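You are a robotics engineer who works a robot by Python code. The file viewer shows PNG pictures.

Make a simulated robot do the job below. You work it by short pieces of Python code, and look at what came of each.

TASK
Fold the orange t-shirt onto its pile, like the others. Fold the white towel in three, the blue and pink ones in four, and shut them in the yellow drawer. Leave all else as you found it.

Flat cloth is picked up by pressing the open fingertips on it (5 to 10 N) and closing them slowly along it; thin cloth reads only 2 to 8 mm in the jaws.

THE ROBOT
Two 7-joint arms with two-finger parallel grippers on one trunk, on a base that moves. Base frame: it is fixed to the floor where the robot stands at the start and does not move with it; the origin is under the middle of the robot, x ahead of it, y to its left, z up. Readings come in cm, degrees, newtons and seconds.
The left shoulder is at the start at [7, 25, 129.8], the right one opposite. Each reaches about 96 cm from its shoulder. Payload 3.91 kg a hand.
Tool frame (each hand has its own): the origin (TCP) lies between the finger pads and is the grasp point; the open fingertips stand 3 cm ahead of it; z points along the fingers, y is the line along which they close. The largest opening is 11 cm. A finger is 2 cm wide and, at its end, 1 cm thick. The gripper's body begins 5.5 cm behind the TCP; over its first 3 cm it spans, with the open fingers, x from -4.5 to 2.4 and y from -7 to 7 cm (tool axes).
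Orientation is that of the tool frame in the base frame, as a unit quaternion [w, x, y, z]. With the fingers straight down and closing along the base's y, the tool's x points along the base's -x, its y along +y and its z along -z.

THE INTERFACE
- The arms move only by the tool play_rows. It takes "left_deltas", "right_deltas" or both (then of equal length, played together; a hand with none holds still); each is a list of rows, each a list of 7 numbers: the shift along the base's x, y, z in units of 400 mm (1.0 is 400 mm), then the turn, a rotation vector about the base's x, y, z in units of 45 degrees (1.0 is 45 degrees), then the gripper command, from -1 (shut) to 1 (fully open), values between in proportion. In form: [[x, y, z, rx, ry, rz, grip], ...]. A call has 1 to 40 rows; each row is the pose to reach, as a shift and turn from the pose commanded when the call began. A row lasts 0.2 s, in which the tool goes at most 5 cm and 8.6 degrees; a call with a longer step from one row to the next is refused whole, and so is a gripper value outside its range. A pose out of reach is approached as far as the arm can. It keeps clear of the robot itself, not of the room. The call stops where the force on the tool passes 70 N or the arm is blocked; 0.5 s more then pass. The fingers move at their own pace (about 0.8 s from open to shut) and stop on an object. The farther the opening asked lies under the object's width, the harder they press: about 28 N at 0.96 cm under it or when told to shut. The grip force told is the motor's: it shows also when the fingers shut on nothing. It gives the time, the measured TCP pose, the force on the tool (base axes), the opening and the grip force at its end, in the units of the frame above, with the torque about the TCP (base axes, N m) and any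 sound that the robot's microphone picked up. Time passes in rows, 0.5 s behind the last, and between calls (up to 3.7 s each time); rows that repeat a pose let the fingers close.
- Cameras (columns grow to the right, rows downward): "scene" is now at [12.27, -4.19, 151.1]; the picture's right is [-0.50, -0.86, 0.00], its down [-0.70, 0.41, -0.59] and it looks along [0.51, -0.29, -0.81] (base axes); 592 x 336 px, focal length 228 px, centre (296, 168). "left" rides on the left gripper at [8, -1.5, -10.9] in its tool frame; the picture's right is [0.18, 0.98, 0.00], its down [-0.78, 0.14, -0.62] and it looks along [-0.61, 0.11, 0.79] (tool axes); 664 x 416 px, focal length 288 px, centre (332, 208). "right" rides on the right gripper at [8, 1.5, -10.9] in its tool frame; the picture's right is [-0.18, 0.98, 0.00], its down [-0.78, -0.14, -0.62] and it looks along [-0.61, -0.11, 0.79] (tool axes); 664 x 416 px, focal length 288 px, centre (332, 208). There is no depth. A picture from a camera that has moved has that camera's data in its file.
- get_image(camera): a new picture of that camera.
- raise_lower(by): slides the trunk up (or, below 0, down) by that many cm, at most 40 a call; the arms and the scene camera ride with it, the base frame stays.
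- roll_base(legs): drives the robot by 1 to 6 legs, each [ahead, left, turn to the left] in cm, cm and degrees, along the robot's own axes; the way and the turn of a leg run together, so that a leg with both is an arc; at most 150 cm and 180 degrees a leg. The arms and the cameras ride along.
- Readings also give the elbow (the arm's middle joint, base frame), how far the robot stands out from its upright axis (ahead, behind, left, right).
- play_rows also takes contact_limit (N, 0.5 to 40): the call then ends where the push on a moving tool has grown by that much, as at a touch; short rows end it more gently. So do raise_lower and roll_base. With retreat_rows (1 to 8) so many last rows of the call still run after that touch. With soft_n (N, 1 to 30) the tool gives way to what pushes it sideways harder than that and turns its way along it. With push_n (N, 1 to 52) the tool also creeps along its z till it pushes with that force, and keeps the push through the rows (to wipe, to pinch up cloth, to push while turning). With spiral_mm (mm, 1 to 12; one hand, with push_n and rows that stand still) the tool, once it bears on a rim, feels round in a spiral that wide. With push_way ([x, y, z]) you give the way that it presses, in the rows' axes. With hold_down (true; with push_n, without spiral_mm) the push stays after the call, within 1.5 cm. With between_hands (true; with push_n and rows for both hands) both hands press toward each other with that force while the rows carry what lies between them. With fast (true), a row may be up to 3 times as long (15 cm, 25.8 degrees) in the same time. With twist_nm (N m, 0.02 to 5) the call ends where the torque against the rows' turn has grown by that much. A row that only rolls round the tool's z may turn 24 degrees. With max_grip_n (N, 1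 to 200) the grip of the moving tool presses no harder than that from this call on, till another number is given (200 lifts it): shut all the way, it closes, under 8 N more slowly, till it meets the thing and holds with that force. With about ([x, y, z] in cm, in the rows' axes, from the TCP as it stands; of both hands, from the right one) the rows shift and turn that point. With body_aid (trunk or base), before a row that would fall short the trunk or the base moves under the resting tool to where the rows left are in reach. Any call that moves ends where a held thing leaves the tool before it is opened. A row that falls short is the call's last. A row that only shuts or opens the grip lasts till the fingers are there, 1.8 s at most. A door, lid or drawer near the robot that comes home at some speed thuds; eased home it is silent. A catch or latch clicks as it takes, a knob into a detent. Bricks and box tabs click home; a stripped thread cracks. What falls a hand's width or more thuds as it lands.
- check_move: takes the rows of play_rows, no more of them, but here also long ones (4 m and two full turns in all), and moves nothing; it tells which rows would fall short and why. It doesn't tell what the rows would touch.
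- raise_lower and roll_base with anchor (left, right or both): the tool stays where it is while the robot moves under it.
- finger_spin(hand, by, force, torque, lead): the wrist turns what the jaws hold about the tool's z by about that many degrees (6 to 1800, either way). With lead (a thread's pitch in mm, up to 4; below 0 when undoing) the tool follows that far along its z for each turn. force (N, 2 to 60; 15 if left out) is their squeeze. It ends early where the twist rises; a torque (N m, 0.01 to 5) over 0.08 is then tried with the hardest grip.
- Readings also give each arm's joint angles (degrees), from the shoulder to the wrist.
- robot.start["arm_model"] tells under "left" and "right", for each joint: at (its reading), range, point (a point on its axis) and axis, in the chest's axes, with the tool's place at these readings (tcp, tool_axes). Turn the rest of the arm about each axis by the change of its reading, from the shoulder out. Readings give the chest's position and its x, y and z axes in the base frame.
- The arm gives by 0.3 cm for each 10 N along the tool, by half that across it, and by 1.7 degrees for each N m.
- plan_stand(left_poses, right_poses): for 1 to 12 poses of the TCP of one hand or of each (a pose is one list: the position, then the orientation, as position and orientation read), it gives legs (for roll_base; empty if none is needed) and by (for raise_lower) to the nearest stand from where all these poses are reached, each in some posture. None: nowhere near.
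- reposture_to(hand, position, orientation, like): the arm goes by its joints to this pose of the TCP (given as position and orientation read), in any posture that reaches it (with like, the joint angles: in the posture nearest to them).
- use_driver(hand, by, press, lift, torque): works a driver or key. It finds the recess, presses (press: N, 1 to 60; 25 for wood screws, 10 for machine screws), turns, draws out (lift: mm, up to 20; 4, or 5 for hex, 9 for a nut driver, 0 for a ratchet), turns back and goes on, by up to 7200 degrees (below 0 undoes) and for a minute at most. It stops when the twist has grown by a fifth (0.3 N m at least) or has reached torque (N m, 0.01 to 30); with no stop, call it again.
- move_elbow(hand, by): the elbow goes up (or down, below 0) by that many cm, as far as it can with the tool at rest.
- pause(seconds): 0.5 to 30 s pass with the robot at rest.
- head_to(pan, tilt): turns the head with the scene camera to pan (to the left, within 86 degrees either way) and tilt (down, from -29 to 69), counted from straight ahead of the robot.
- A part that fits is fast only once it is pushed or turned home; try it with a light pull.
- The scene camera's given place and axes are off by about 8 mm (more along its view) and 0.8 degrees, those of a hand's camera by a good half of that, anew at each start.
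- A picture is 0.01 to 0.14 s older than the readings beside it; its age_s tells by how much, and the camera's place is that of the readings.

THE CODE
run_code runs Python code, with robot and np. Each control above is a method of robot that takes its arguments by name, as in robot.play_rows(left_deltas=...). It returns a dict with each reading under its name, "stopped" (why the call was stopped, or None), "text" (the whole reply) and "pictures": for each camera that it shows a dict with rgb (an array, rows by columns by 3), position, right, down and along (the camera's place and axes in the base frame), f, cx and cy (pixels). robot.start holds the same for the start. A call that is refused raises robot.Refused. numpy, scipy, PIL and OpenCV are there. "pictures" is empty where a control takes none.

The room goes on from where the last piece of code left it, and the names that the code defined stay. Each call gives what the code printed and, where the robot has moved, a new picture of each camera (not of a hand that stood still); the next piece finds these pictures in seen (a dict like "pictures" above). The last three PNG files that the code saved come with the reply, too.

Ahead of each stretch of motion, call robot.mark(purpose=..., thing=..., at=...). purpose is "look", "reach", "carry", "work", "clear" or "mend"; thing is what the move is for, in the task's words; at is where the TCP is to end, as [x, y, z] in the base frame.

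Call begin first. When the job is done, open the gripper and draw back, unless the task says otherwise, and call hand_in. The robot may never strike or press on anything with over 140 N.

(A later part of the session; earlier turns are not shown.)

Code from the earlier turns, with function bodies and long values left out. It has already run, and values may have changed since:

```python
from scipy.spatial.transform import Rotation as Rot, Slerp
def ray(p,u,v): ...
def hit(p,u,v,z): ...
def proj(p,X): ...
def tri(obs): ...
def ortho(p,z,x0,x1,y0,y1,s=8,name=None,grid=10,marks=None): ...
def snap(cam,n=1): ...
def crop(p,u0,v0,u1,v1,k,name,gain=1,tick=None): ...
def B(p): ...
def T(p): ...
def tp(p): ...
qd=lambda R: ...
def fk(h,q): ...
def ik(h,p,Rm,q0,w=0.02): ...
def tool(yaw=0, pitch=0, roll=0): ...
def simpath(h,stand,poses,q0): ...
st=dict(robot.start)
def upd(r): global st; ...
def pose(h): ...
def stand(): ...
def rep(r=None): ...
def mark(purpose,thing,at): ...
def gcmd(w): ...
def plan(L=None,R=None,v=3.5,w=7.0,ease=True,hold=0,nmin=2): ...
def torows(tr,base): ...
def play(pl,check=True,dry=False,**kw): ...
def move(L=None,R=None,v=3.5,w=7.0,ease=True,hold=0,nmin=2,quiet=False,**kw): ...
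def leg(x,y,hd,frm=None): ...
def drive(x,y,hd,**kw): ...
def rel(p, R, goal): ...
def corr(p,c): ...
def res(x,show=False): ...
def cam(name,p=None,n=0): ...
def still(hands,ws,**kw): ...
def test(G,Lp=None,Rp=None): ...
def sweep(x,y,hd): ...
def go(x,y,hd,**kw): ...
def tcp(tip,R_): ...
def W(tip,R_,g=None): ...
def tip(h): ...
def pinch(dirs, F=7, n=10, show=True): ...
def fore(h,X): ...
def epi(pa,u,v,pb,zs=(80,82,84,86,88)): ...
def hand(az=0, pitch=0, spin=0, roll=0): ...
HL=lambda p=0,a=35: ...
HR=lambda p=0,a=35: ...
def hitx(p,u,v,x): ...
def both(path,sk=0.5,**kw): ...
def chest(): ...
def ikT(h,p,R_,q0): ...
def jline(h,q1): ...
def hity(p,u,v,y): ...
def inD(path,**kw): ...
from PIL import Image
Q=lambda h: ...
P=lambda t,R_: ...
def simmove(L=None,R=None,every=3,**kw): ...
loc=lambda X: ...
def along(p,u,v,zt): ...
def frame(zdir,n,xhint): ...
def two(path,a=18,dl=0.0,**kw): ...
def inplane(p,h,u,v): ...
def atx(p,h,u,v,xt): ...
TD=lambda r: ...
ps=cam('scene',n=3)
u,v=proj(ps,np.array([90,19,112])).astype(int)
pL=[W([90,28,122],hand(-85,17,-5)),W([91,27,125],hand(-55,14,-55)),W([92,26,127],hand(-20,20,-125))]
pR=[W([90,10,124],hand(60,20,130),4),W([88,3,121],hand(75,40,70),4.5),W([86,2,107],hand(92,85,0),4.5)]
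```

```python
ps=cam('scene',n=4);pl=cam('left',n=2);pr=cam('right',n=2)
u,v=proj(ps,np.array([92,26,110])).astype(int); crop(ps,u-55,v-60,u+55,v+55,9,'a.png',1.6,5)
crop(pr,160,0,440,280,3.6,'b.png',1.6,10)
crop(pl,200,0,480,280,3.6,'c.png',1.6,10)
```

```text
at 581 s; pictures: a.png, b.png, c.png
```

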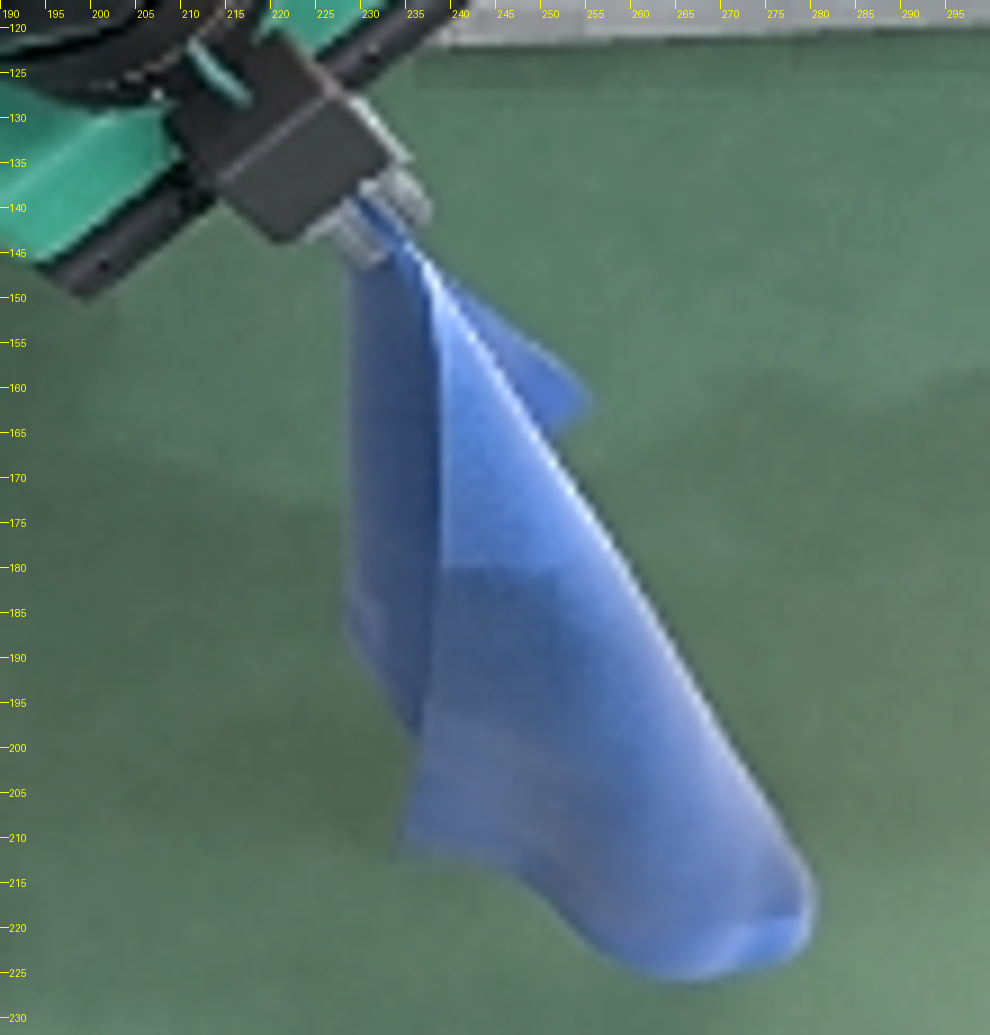

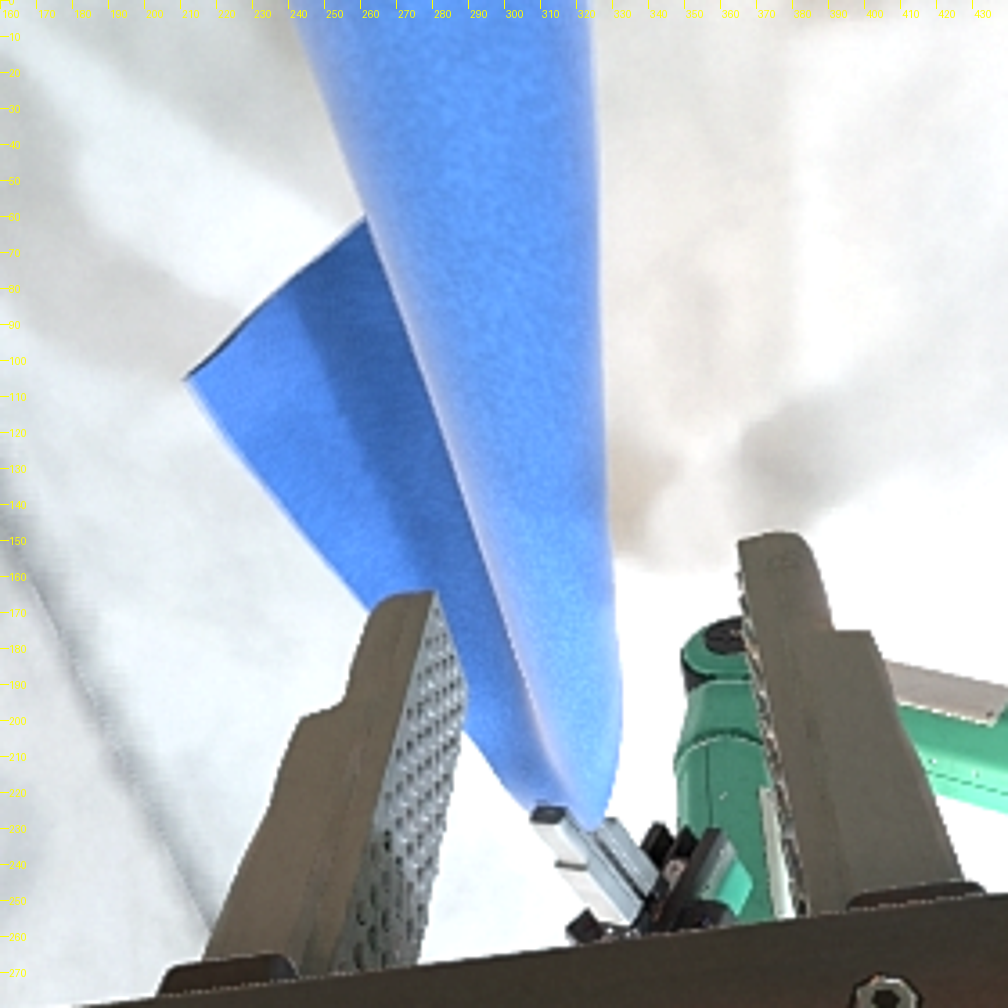

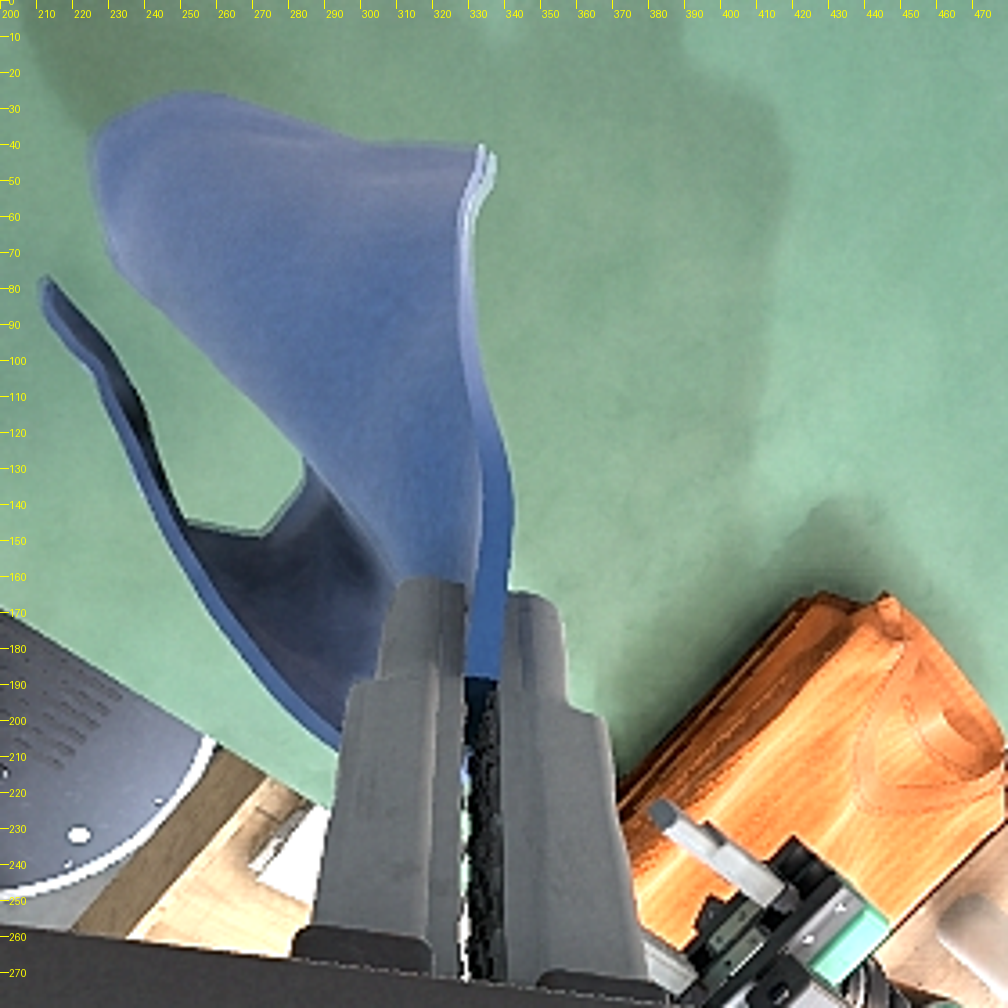

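```python
N,e=tri([(ps,234.5,212),(pl,212,78)]);print('N',N.round(1),e)
F,e=tri([(ps,256,161),(pl,335,42),(pr,211,104)]);print('F',F.round(1),e,np.linalg.norm(F-tip('left')),np.linalg.norm(N-tip('left')))
for nm,(u,v) in dict(b1=(237,110),b2=(251,144),u1=(226,101),u2=(244,140)).items():
    print(nm,[(hit(pl,u,v,z).round(1).tolist(),proj(ps,hit(pl,u,v,z)).round(0).tolist()) for z in (101,103,105,107,110,114)])
h0=tip('left'); R0=pose('left')[1]
for turn,lean in ((130,20),(130,10),(150,10)):
    pL=[W([91,26,126],hand(-20+turn/2,(20+lean)/2,-125)),W([90,26,124],hand(-20+turn,lean,-125))]
    print(turn,lean); move(L=pL,dry=True); simmove(L=pL,every=8)
```

```text
N [88.9 32.5 93.3] [array([ 0.3, -0.2]), array([-0.9, -0.2])]
F [100.9  24.7 105.9] [array([-2.9, -0.3]), array([-1. , 10.6]), array([-7.2,  0.5])] 22.92448066219516 34.48952674463785
b1 [([88.5, 28.3, 101.0], [243.0, 202.0]), ([88.8, 28.6, 103.0], [240.0, 199.0]), ([89.0, 28.8, 105.0], [238.0, 195.0]), ([89.3, 29.1, 107.0], [236.0, 191.0]), ([89.7, 29.5, 110.0], [233.0, 185.0]), ([90.2, 30.0, 114.0], [227.0, 176.0])]
b2 [([86.1, 24.4, 101.0], [255.0, 209.0]), ([86.4, 24.8, 103.0], [252.0, 205.0]), ([86.8, 25.3, 105.0], [250.0, 201.0]), ([87.2, 25.8, 107.0], [247.0, 197.0]), ([87.8, 26.4, 110.0], [243.0, 190.0]), ([88.5, 27.4, 114.0], [237.0, 181.0])]
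u1 [([88.6, 29.9, 101.0], [237.0, 202.0]), ([88.8, 30.1, 103.0], [236.0, 199.0]), ([89.1, 30.3, 105.0], [234.0, 195.0]), ([89.3, 30.4, 107.0], [231.0, 191.0]), ([89.7, 30.7, 110.0], [228.0, 185.0]), ([90.2, 31.1, 114.0], [223.0, 176.0])]
u2 [([85.9, 25.4, 101.0], [251.0, 209.0]), ([86.3, 25.8, 103.0], [249.0, 205.0]), ([86.7, 26.2, 105.0], [247.0, 201.0]), ([87.1, 26.6, 107.0], [244.0, 197.0]), ([87.7, 27.2, 110.0], [240.0, 191.0]), ([88.4, 28.0, 114.0], [234.0, 181.0])]
130 20
CHECK 21 rows: every row is in reach
left 0 [ 91.  26. 130.] err 0.0 [ 87.  43. -85. 127.  72. -86. -58.] elb [ 80.  65. 145.]
left 8 [ 90.  25. 129.] err 0.0 [  87.   32.  -86.  123.   72. -105.   -2.] elb [ 84.  59. 144.]
left 16 [ 90.  25. 128.] err 0.0 [  85.   27.  -86.  112.   85. -113.   50.] elb [ 85.  55. 144.]
left 20 [ 90.  25. 127.] err 0.0 [  84.   27.  -86.  108.   90. -113.   68.] elb [ 85.  55. 143.]
130 10
CHECK 21 rows: every row is in reach
left 0 [ 91.  26. 130.] err 0.0 [ 87.  43. -85. 127.  73. -86. -58.] elb [ 80.  65. 145.]
left 8 [ 91.  25. 129.] err 0.0 [  87.   33.  -85.  122.   76. -102.   -4.] elb [ 83.  59. 145.]
left 16 [ 90.  25. 128.] err 0.0 [  83.   31.  -82.  115.   84. -108.   48.] elb [ 84.  58. 142.]
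left 20 [ 90.  26. 127.] err 0.0 [  81.   32.  -80.  113.   87. -107.   66.] elb [ 84.  58. 141.]
150 10
CHECK 24 rows: every row is in reach
left 0 [ 91.  26. 130.] err 0.0 [ 87.  43. -85. 127.  73. -86. -58.] elb [ 80.  65. 145.]
left 8 [ 91.  25. 129.] err 0.0 [  87.   33.  -85.  122.   75. -103.   -4.] elb [ 83.  59. 145.]
left 16 [ 90.  25. 128.] err 0.0 [  83.   30.  -82.  114.   84. -109.   48.] elb [ 84.  58. 142.]
left 23 [ 90.  26. 127.] err 0.0 [  80.   32.  -79.  111.   89. -107.   85.] elb [ 83.  59. 141.]
at 585 s; pictures: scene
```

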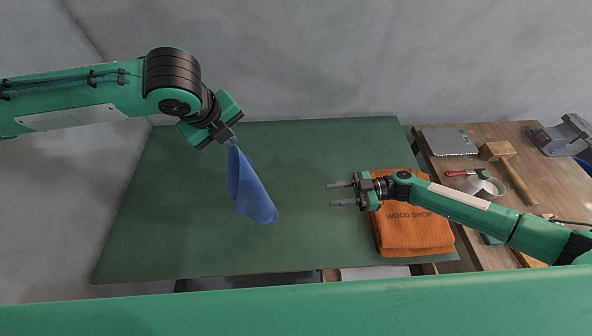

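```python
ps=cam('scene',n=4);pl=cam('left',n=2);pr=cam('right',n=2)
u,v=proj(ps,np.array([92,26,110])).astype(int); crop(ps,u-55,v-60,u+55,v+55,9,'a.png',1.6,5)
crop(pr,160,0,440,280,3.6,'b.png',1.6,10)
crop(pl,180,0,460,280,3.6,'c.png',1.6,10)
```

```text
at 589 s; pictures: a.png, b.png, c.png
```

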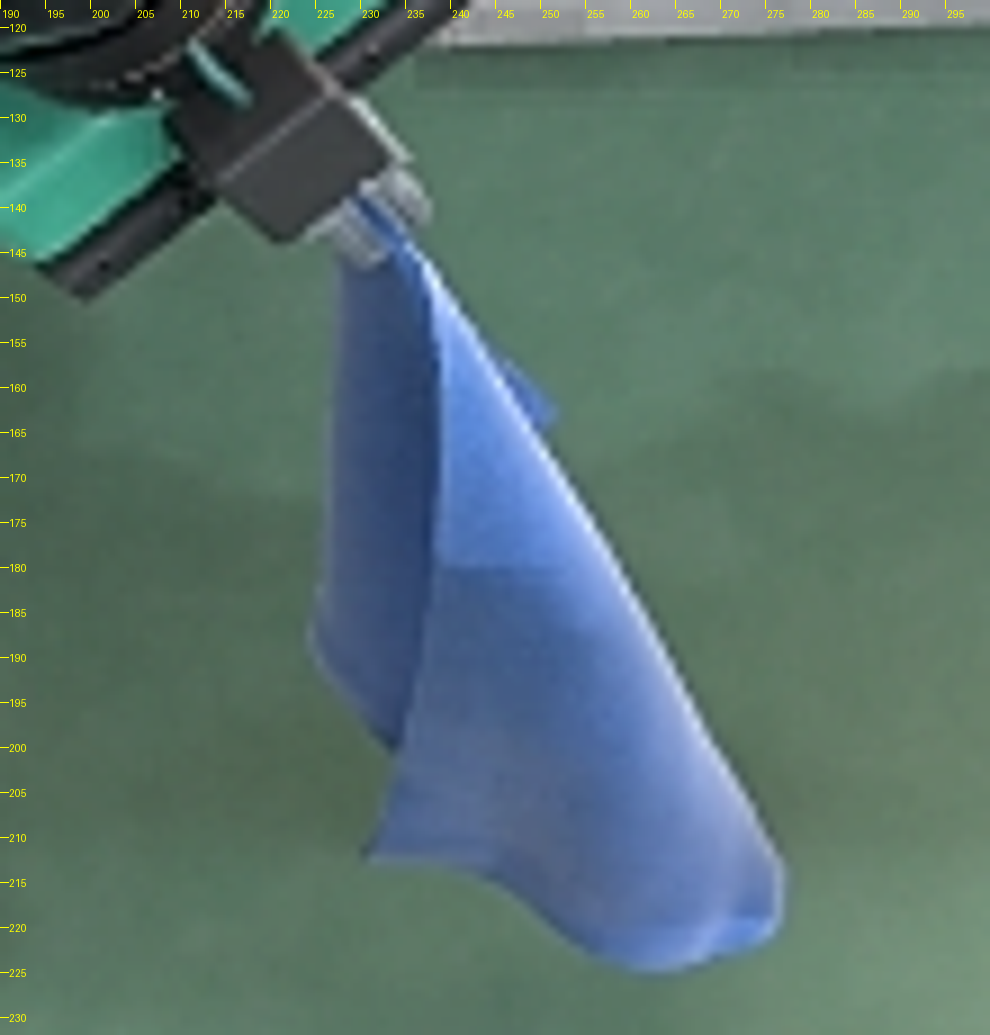

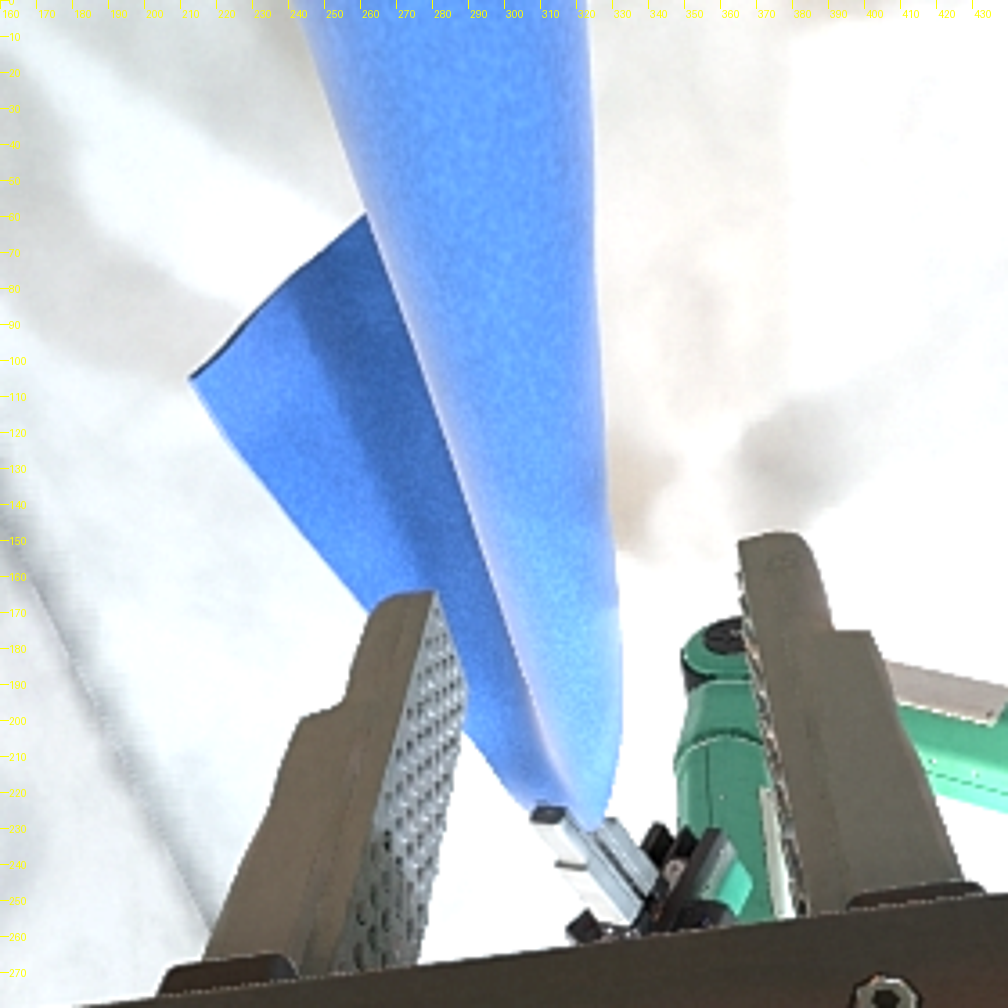

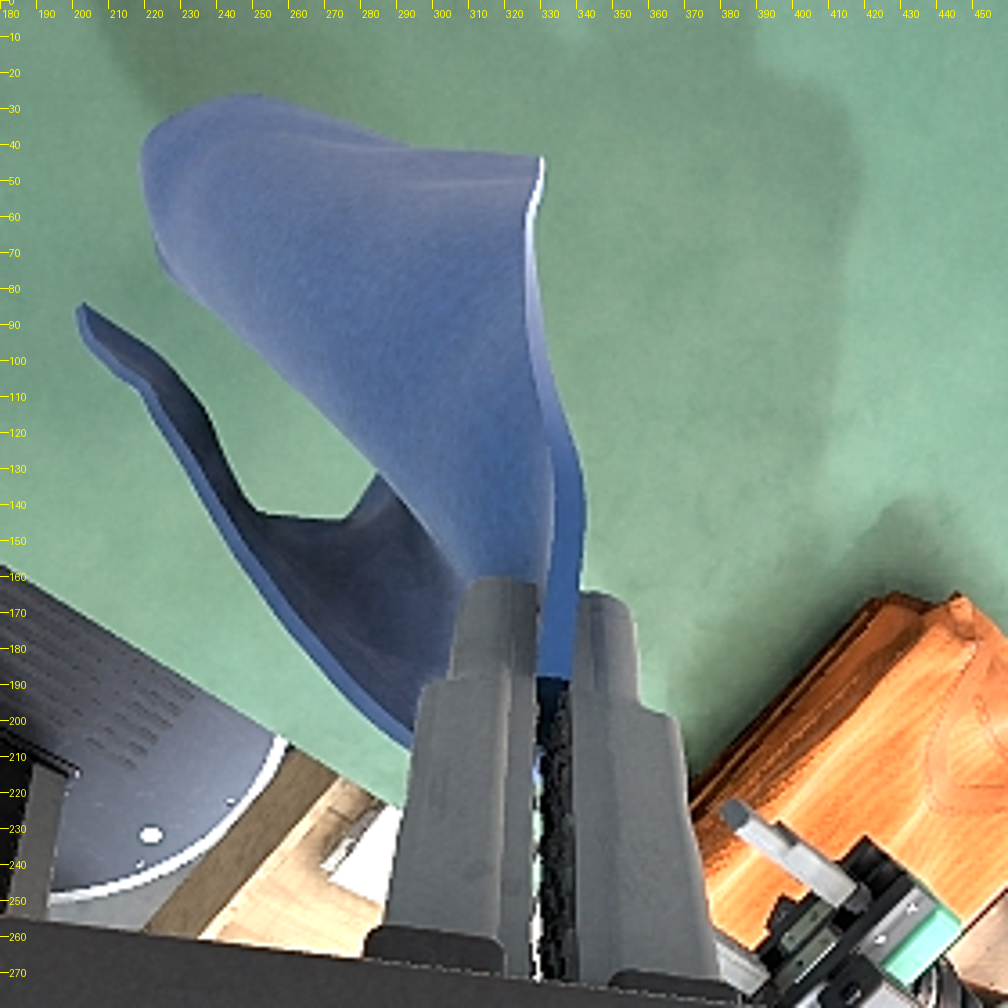

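```python
N,e=tri([(ps,230.5,212.5),(pl,202,85)]);print('N',N.round(1),e,np.linalg.norm(N-tip('left')))
F,e=tri([(ps,252,163),(pl,330.5,44),(pr,212,104)]);print('F',F.round(1),e,np.linalg.norm(F-tip('left')))
print(epi(pl,202,85,ps,zs=(93,97,100,103,106)))
print(epi(pl,251,142,ps,zs=(97,100,103,106)))
print(epi(pl,276,144,ps,zs=(94,97,100,103,106)))
```

```text
N [87.6 33.  96. ] [array([ 0.5, -0.2]), array([-1.3, -0.3])] 32.071612198904546
F [100.6  25.4 106. ] [array([-1.1, -1.3]), array([-2.9,  6.5]), array([-3.4, -1.1])] 22.723429943932615
[(93, array([87.2, 32.8, 93. ]), array([234., 217.])), (97, array([87.8, 32.9, 97. ]), array([231., 211.])), (100, array([ 88.2,  32.9, 100. ]), array([228., 206.])), (103, array([ 88.5,  33. , 103. ]), array([226., 200.])), (106, array([ 88.9,  33. , 106. ]), array([224., 195.]))]
[(97, array([85.6, 23.7, 97. ]), array([259., 215.])), (100, array([ 86.1,  24.3, 100. ]), array([255., 210.])), (103, array([ 86.7,  25. , 103. ]), array([252., 204.])), (106, array([ 87.2,  25.7, 106. ]), array([248., 198.]))]
[(94, array([87.2, 19.7, 94. ]), array([272., 213.])), (97, array([87.6, 20.6, 97. ]), array([268., 209.])), (100, array([ 88. ,  21.5, 100. ]), array([264., 204.])), (103, array([ 88.4,  22.4, 103. ]), array([261., 198.])), (106, array([ 88.8,  23.2, 106. ]), array([256., 193.]))]
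at 589 s; pictures: none, as the robot has not moved
```

```python
turn=150; h1=np.array([90,26,132.]); Z=Rot.from_euler('z',turn,degrees=True)
N2=h1+Z.apply(N-tip('left')); Rg=Z*frame([-0.15,-0.99,0.0],[1,-0.15,0],[0,0,-1]); pre=N2+Rg.apply([-0.9,0,-10]); print(N2,pre,Rg.apply([0,0,1]))
pL=[W([91,26,130],hand(-20+turn/2,16,-125)),W(h1,hand(-20+turn,12,-125))]
pR=[W([84,3,105],hand(75,88,0)),W(pre,Rg,4)]
simmove(L=pL,R=pR,every=8)
mark('reach','blue towel',tcp(pre,Rg))
r=move(L=pL,R=pR,w=5.5,hold=4)
```

```text
[ 90.28562399  17.64516939 101.03706194] [ 84.04469382   9.83166885 101.93706194] [0.62409302 0.78135005 0.        ]
left 0 [ 91.  26. 130.] err 0.0 [ 87.  43. -85. 127.  73. -86. -58.] elb [ 80.  65. 145.]
left 8 [ 91.  25. 132.] err 0.0 [  90.   33.  -83.  122.   79. -104.   -4.] elb [ 83.  59. 147.]
left 16 [ 90.  25. 134.] err 0.0 [  90.   29.  -81.  113.   91. -112.   48.] elb [ 85.  57. 147.]
left 23 [ 90.  26. 135.] err 0.0 [  90.   31.  -79.  109.  100. -111.   86.] elb [ 84.  58. 147.]
right 0 [ 86.  -1. 107.] err 0.0 [  26.   52.  -63.   96.  152.  -51. -114.] elb [ 60. -41. 124.]
right 8 [ 84.  -0. 106.] err 0.0 [  14.   53.  -57.  102.  158.  -39. -123.] elb [ 55. -42. 122.]
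right 16 [ 83.   2. 104.] err 0.0 [  -1.   46.  -46.  106.  162.  -26. -134.] elb [ 49. -38. 118.]
right 23 [ 82.   7. 102.] err 0.0 [ -11.   32.  -39.  106.  160.  -16. -144.] elb [ 43. -31. 112.]
EXTRA ['left_mean force: [0.02, 0.06, -0.85]', 'right_mean force: [-0.05, -0.73, 0.02]', "left joints allow a turn about the tool's z of: [260.0, -90.0]", "right joints allow a turn about the tool's z of: [320.0, -70.0]"]
L [ 90.3  25.6 134.9] z [-0.14  0.16 -0.98] x [-0.99 -0.1   0.12] F [-0.1  0.2 -0.9] w 0.31 gf 27.5 elb [ 83.  58. 155.] q [105  32 -96 111 108 -98  84]
R [ 82.2   7.5 102. ] z [ 0.62  0.78 -0.01] x [-0. -0. -1.] F [ 0.1 -0.7  0. ] w 4.08 gf 0.1 elb [ 41. -28. 111.] q [ -16   27  -31  107  137  -19 -125]
stand [ 41.8  14.3  -0.5 146.3] t 596.5 out [56.0, 29.0, 51.0, 50.0]
at 597 s; pictures: scene, right, left
```

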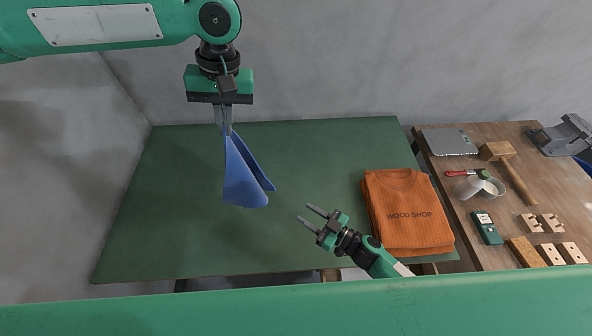

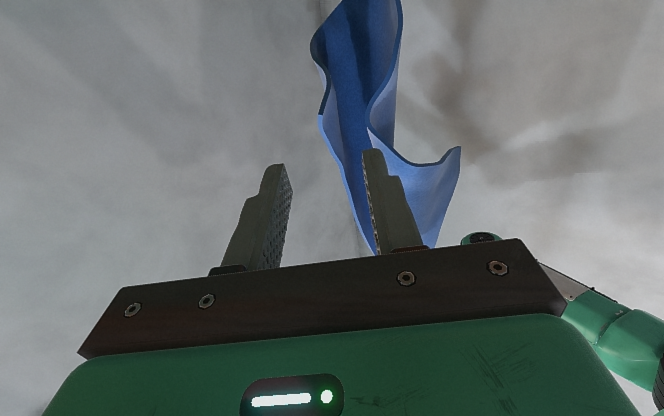

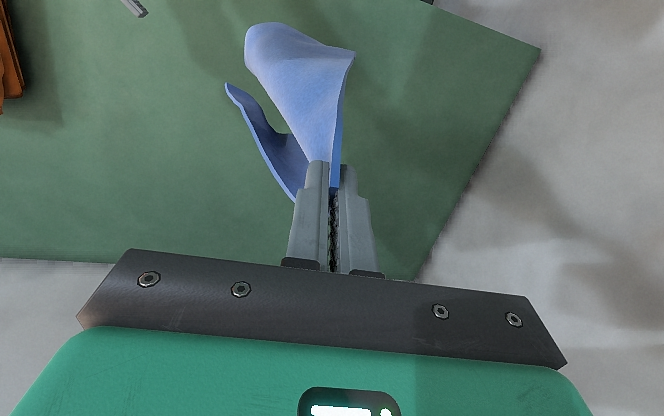

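```python
ps=cam('scene',n=3);pr=cam('right',n=2);pl=cam('left',n=1)
u,v=proj(ps,N2).astype(int); crop(ps,u-55,v-65,u+45,v+30,10,'a.png',1.6,5)
print(proj(pr,N2),proj(ps,N2)); crop(pr,190,0,470,280,3.6,'b.png',1.6,10)
```

```text
[324.59009449  98.3392524 ] [276.20308131 195.00448968]
at 598 s; pictures: a.png, b.png
```

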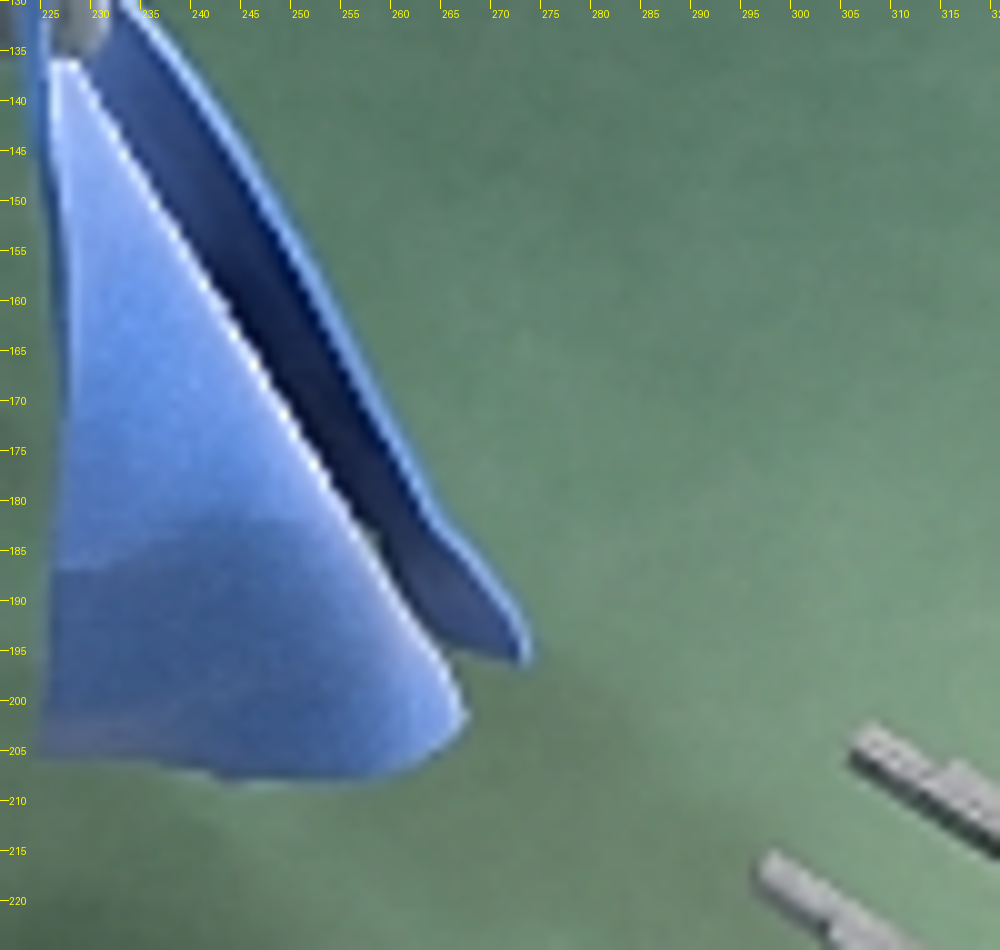

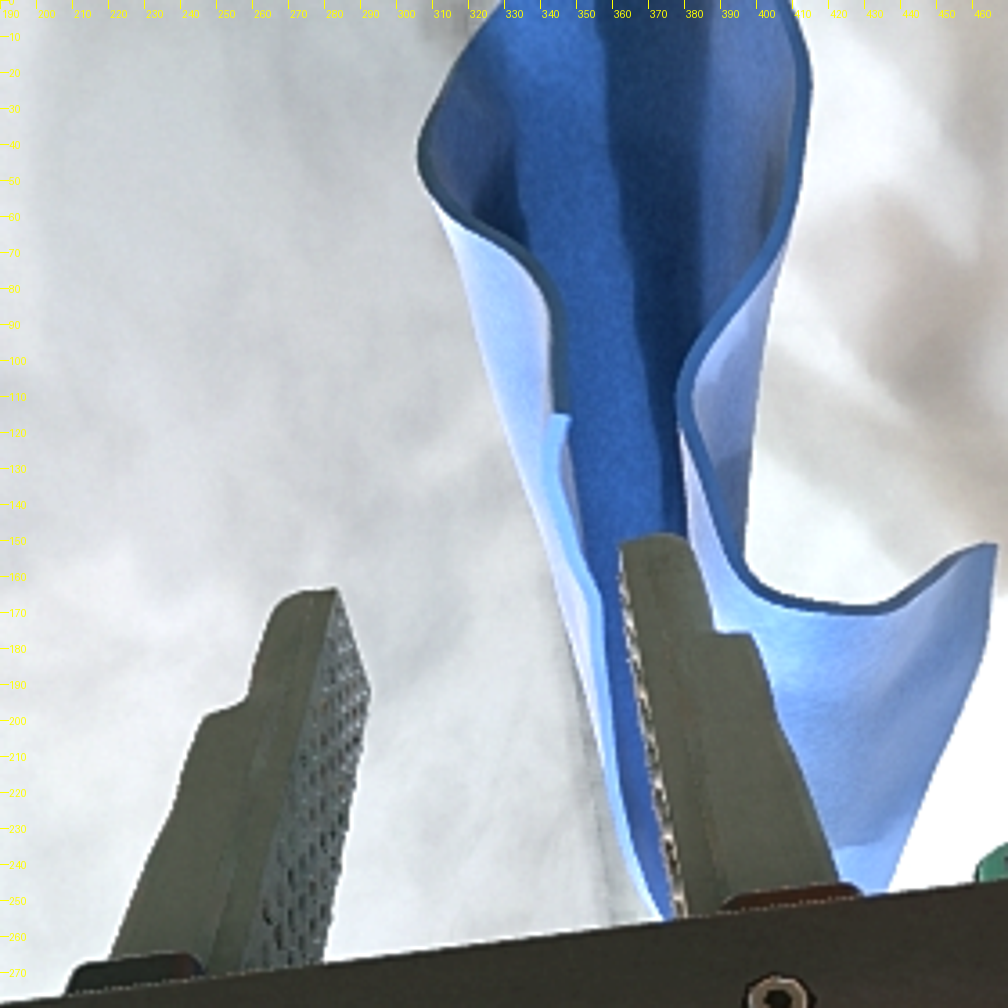

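```python
r=upd(robot.pause(seconds=2.0))
ims=[]
for i in range(4):
    p=cam('right',n=1); ims.append(p['rgb'][40:180,280:420])
    for k in range(2): robot.get_image(camera='scene')
Image.fromarray(np.hstack(ims).clip(0,255).astype(np.uint8)).resize((1400,350)).save('c.png')
ps=cam('scene',n=2);pr=cam('right',n=1)
crop(ps,221,130,321,225,10,'a.png',1.6,5); crop(pr,190,0,470,280,3.6,'b.png',1.6,10)
```

```text
at 605 s; pictures: scene, c.png, a.png, b.png
```

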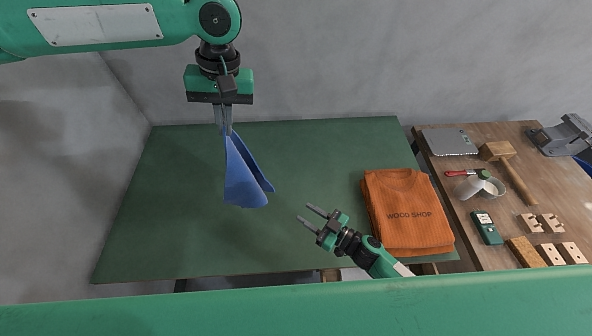

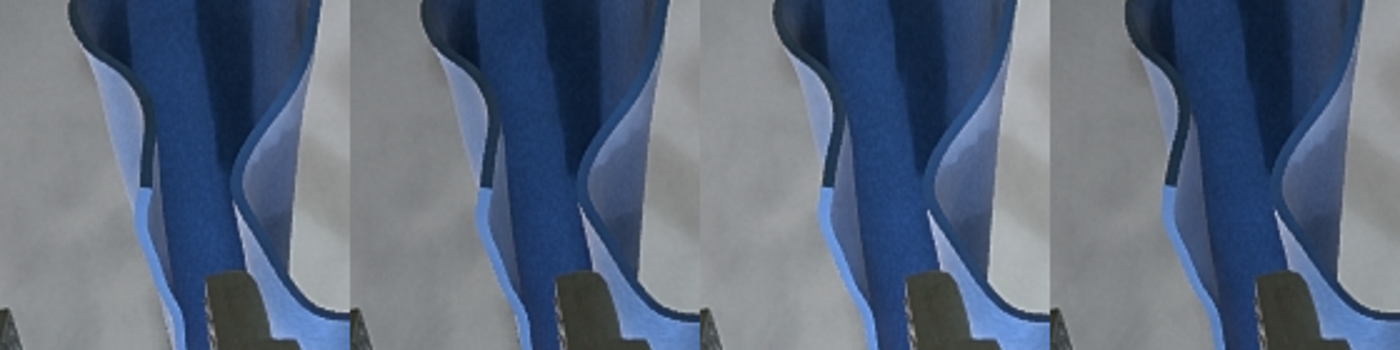

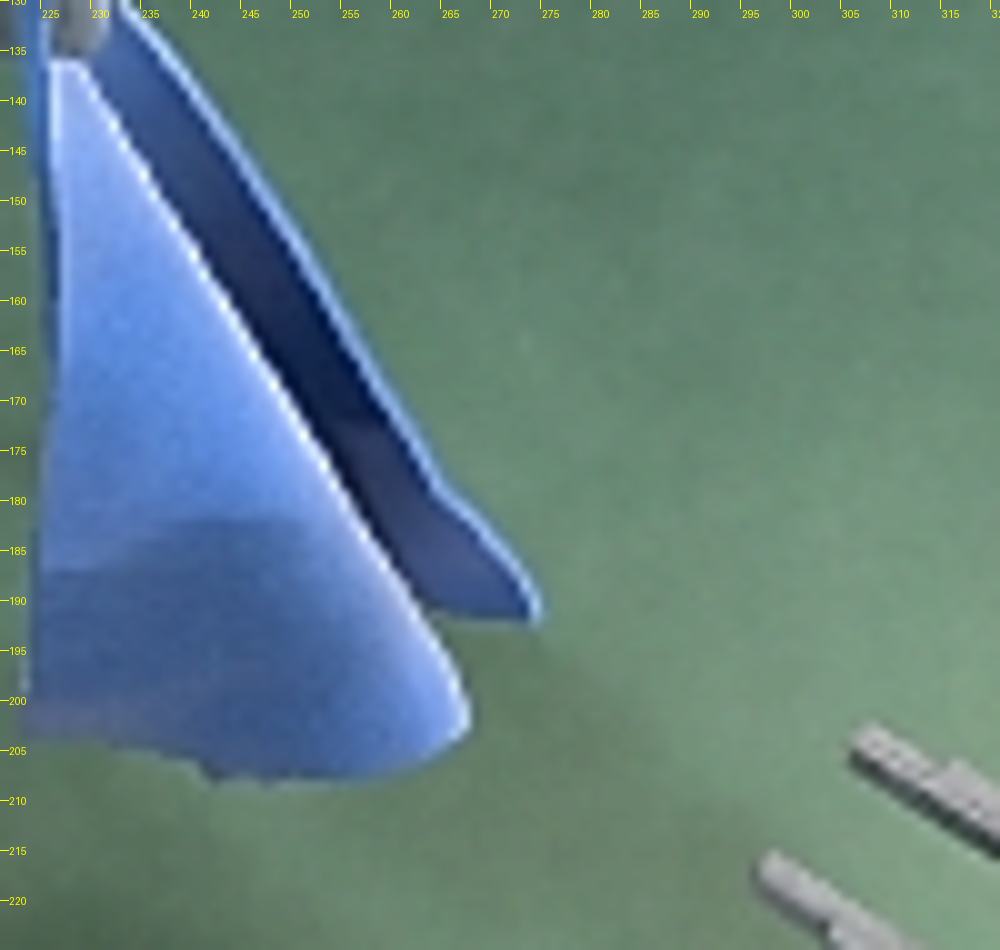

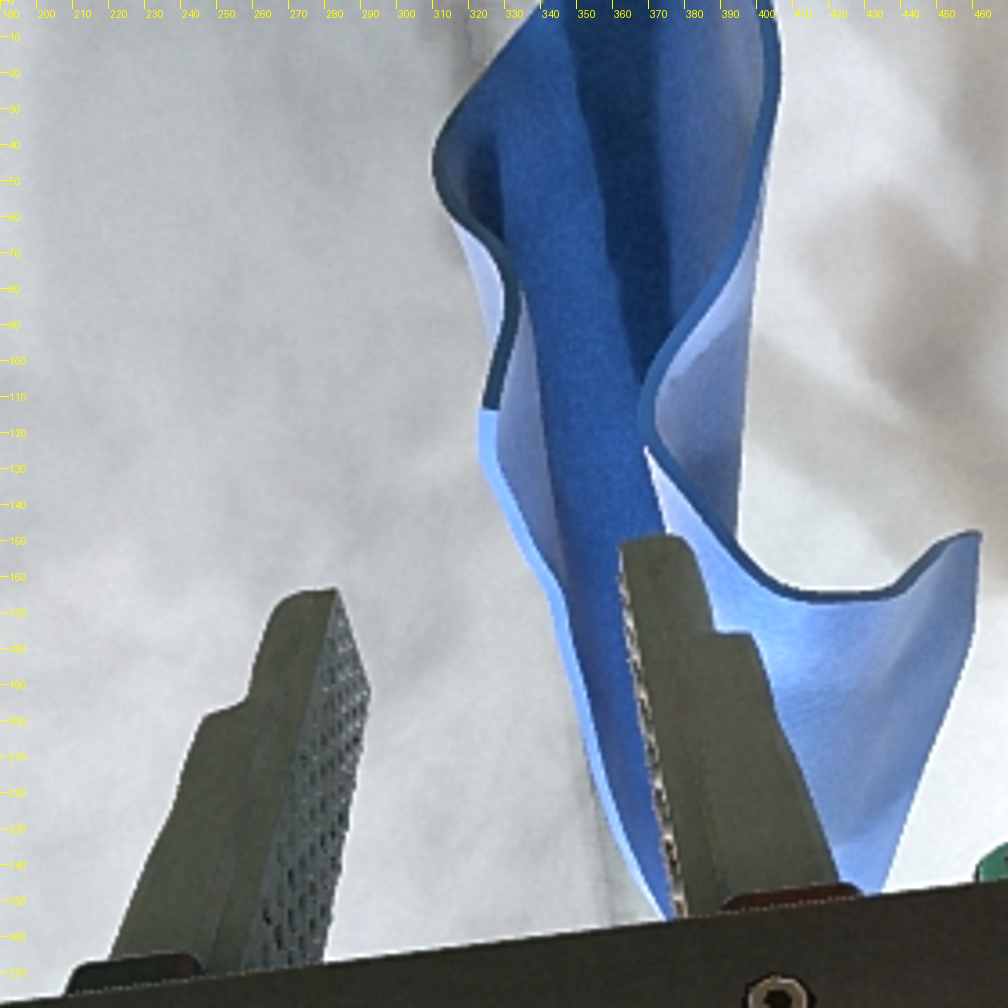

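```python
tp_=tip('right'); Rn=pose('right')[1]
N,e=tri([(ps,274.5,192.3),(pr,326,113.5)]); le=loc(N); print('N',N.round(1),le,e,np.linalg.norm(N-tip('left')))
for nm,(u,v) in dict(b1=(332,80),b2=(312,45),u1=(326,131),u2=(343,163),other=(369,115)).items():
    print(nm,[(loc(along(pr,u,v,zt)).tolist(),proj(ps,along(pr,u,v,zt)).round(0).tolist()) for zt in (10,11.5,13,14.5,17)])
g2=tp_+Rn.apply([le[0]-1.0,le[1]+0.6,le[2]+3.0])
assert 8<le[2]<13
mark('reach','blue towel',tcp(g2,Rn))
r=move(R=[W(g2-5*Rn.apply([0,0,1]),Rn,4.6),W(g2,Rn,4.4)],v=2.2,quiet=True)
p1=cam('right',n=1); crop(p1,200,40,460,280,4,'a.png',1.6,10)
ps=cam('scene',n=1);crop(ps,235,145,320,225,11,'b.png',1.5,5)
```

```text
N [ 90.7  18.  102.4] [-0.5 -0.1 10.5] [array([ 0.2, -0.3]), array([ 1.1, -0.7])] 30.69347429738943
b1 [([2.1, 0.8, 10.0], [275.0, 199.0]), ([1.7, 0.7, 11.5], [271.0, 196.0]), ([1.4, 0.7, 13.0], [268.0, 193.0]), ([1.0, 0.6, 14.5], [264.0, 190.0]), ([0.4, 0.5, 17.0], [258.0, 185.0])]
b2 [([4.7, -0.2, 10.0], [277.0, 200.0]), ([4.5, -0.3, 11.5], [274.0, 197.0]), ([4.3, -0.4, 13.0], [271.0, 194.0]), ([4.1, -0.6, 14.5], [267.0, 192.0]), ([3.7, -0.8, 17.0], [262.0, 187.0])]
u1 [([-1.9, -0.4, 10.0], [276.0, 190.0]), ([-2.5, -0.6, 11.5], [273.0, 186.0]), ([-3.1, -0.7, 13.0], [269.0, 183.0]), ([-3.7, -0.9, 14.5], [265.0, 179.0]), ([-4.8, -1.1, 17.0], [259.0, 173.0])]
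u2 [([-5.2, 0.5, 10.0], [274.0, 187.0]), ([-6.0, 0.4, 11.5], [269.0, 183.0]), ([-6.9, 0.3, 13.0], [265.0, 179.0]), ([-7.7, 0.2, 14.5], [261.0, 174.0]), ([-9.1, 0.1, 17.0], [255.0, 168.0])]
other [([-1.1, 3.3, 10.0], [269.0, 200.0]), ([-1.7, 3.4, 11.5], [265.0, 197.0]), ([-2.3, 3.5, 13.0], [261.0, 194.0]), ([-2.9, 3.6, 14.5], [256.0, 191.0]), ([-3.8, 3.8, 17.0], [249.0, 185.0])]
at 607 s; pictures: scene, right, a.png, b.png
```

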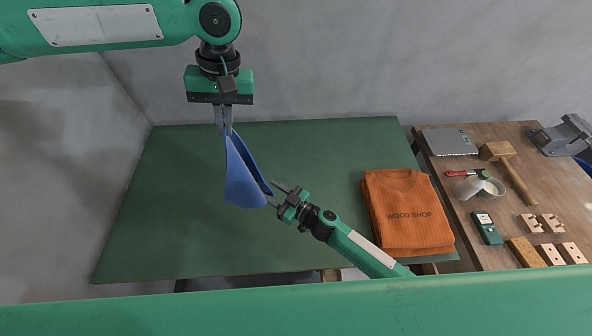

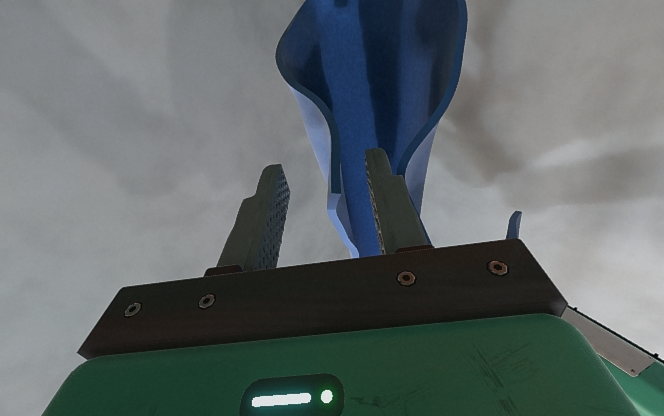

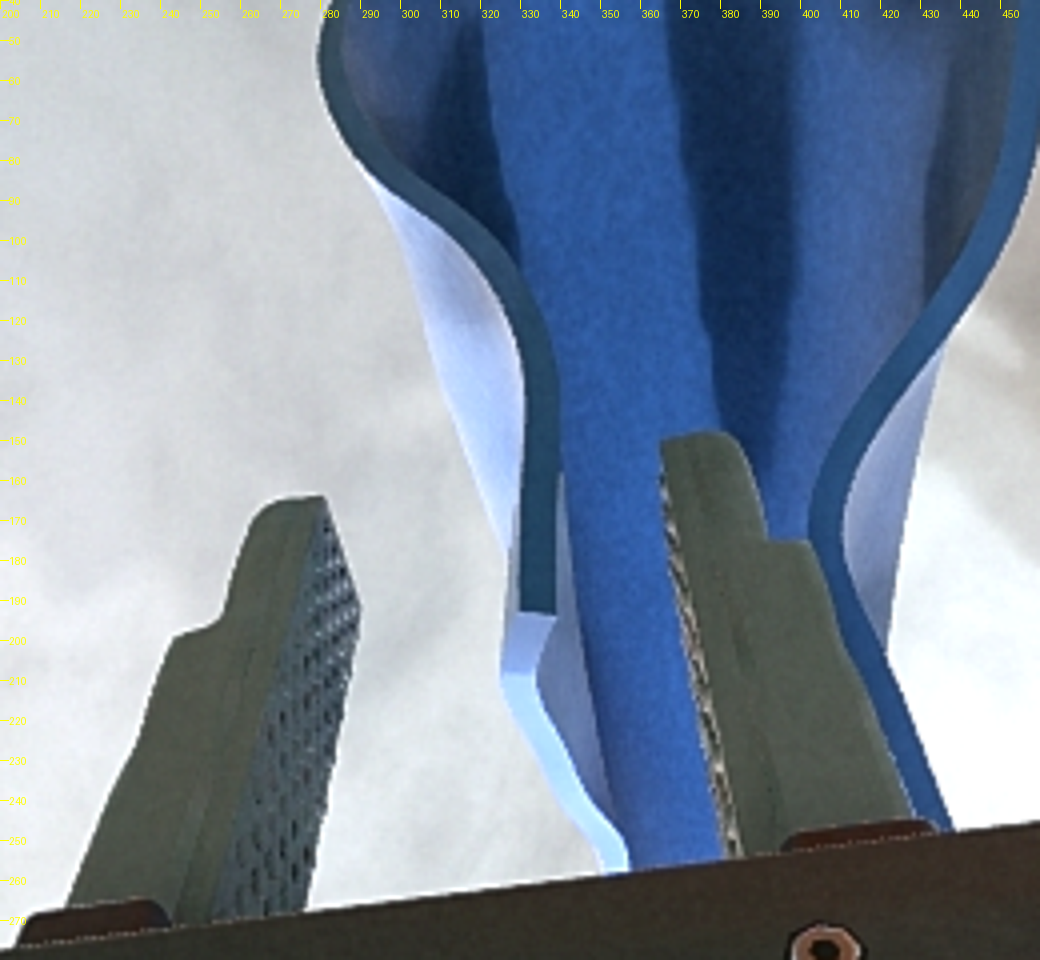

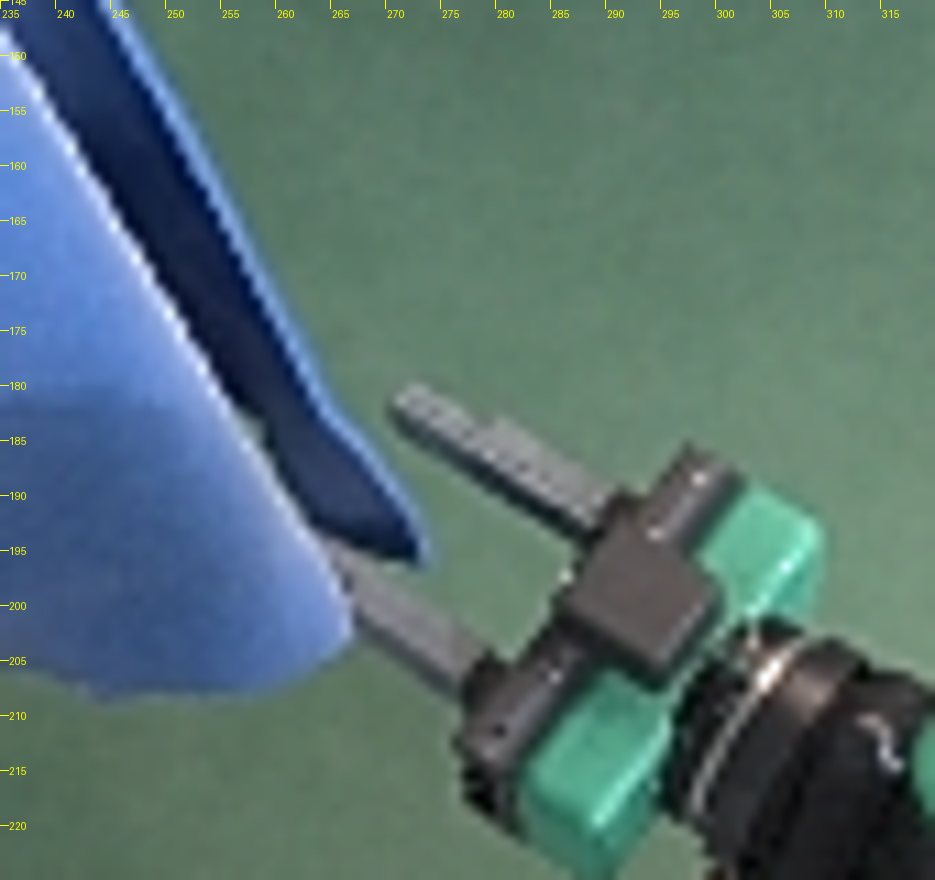

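```python
r=still(['right'],[0,0]); print(st['right_grip_width'])
assert 0.1<st['right_grip_width']<0.5
mark('work','blue towel',[84,6,114])
pL=[W([89,28,128],hand(130,6,-155)),W([87,31,121],tool(-58,0,-8)),W([84,35,111],tool(-90,0,-18))]
pR=[W([90,17,104],hand(90,86,0)),W([87,12,108],hand(96,52,0)),W([84,6.8,111],tool(90,0,18))]
simmove(L=pL,R=pR,every=6)
r=move(L=pL,R=pR,w=6.5,hold=3)
ps=cam('scene',n=3)
u,v=proj(ps,np.array([84,21,102])).astype(int); crop(ps,u-80,v-55,u+80,v+50,7,'a.png',1.6,10)
```

```text
0.31
left 0 [ 90.  26. 135.] err 0.0 [104.  32. -96. 109. 107. -98.  81.] elb [ 83.  58. 155.]
left 6 [ 89.  28. 131.] err 0.0 [ 99.  38. -95. 117.  99. -92.  52.] elb [ 81.  62. 151.]
left 12 [ 86.  32. 122.] err 0.0 [ 88.  54. -98. 127.  86. -74.   8.] elb [ 74.  70. 145.]
left 17 [ 84.  36. 114.] err 0.0 [  79.   63. -103.  127.   80.  -59.  -26.] elb [ 69.  74. 142.]
right 0 [ 90.  18. 103.] err 0.0 [   5.   20.  -46.   96.  134.   -9. -117.] elb [ 53. -23. 109.]
right 6 [ 90.  14. 104.] err 0.0 [  27.   32.  -61.   88.  135.  -43. -103.] elb [ 65. -31. 116.]
right 12 [ 87.   9. 111.] err 0.0 [ 59.  45. -88. 113.  89. -42. -39.] elb [ 73. -38. 131.]
right 17 [ 84.   6. 114.] err 0.0 [ 70.  42. -93. 124.  72. -67.  -8.] elb [ 77. -36. 136.]
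EXTRA ['left_mean force: [-0.37, -0.14, -0.04]', 'right_mean force: [0.46, 0.01, -0.17]', "left joints allow a turn about the tool's z of: [150.0, -200.0]", "right joints allow a turn about the tool's z of: [180.0, -180.0]"]
L [ 84.   36.  113.9] z [ 0.   -0.31 -0.95] x [-0.    0.95 -0.31] F [-0.2 -0.1  0. ] w 0.31 gf 27.8 elb [ 68.  74. 142.] q [  77   64 -101  128   78  -59  -25]
R [ 84.    5.7 113.8] z [ 0.    0.32 -0.95] x [ 0.01 -0.95 -0.32] F [ 0.6 -0.2 -0.3] w 0.31 gf 28.2 elb [ 79. -36. 141.] q [  80   42 -104  126   72  -59   -4]
stand [ 41.8  14.3  -0.5 146.4] t 614.4 out [48.0, 29.0, 67.0, 58.0]
at 615 s; pictures: scene, right, left, a.png
```

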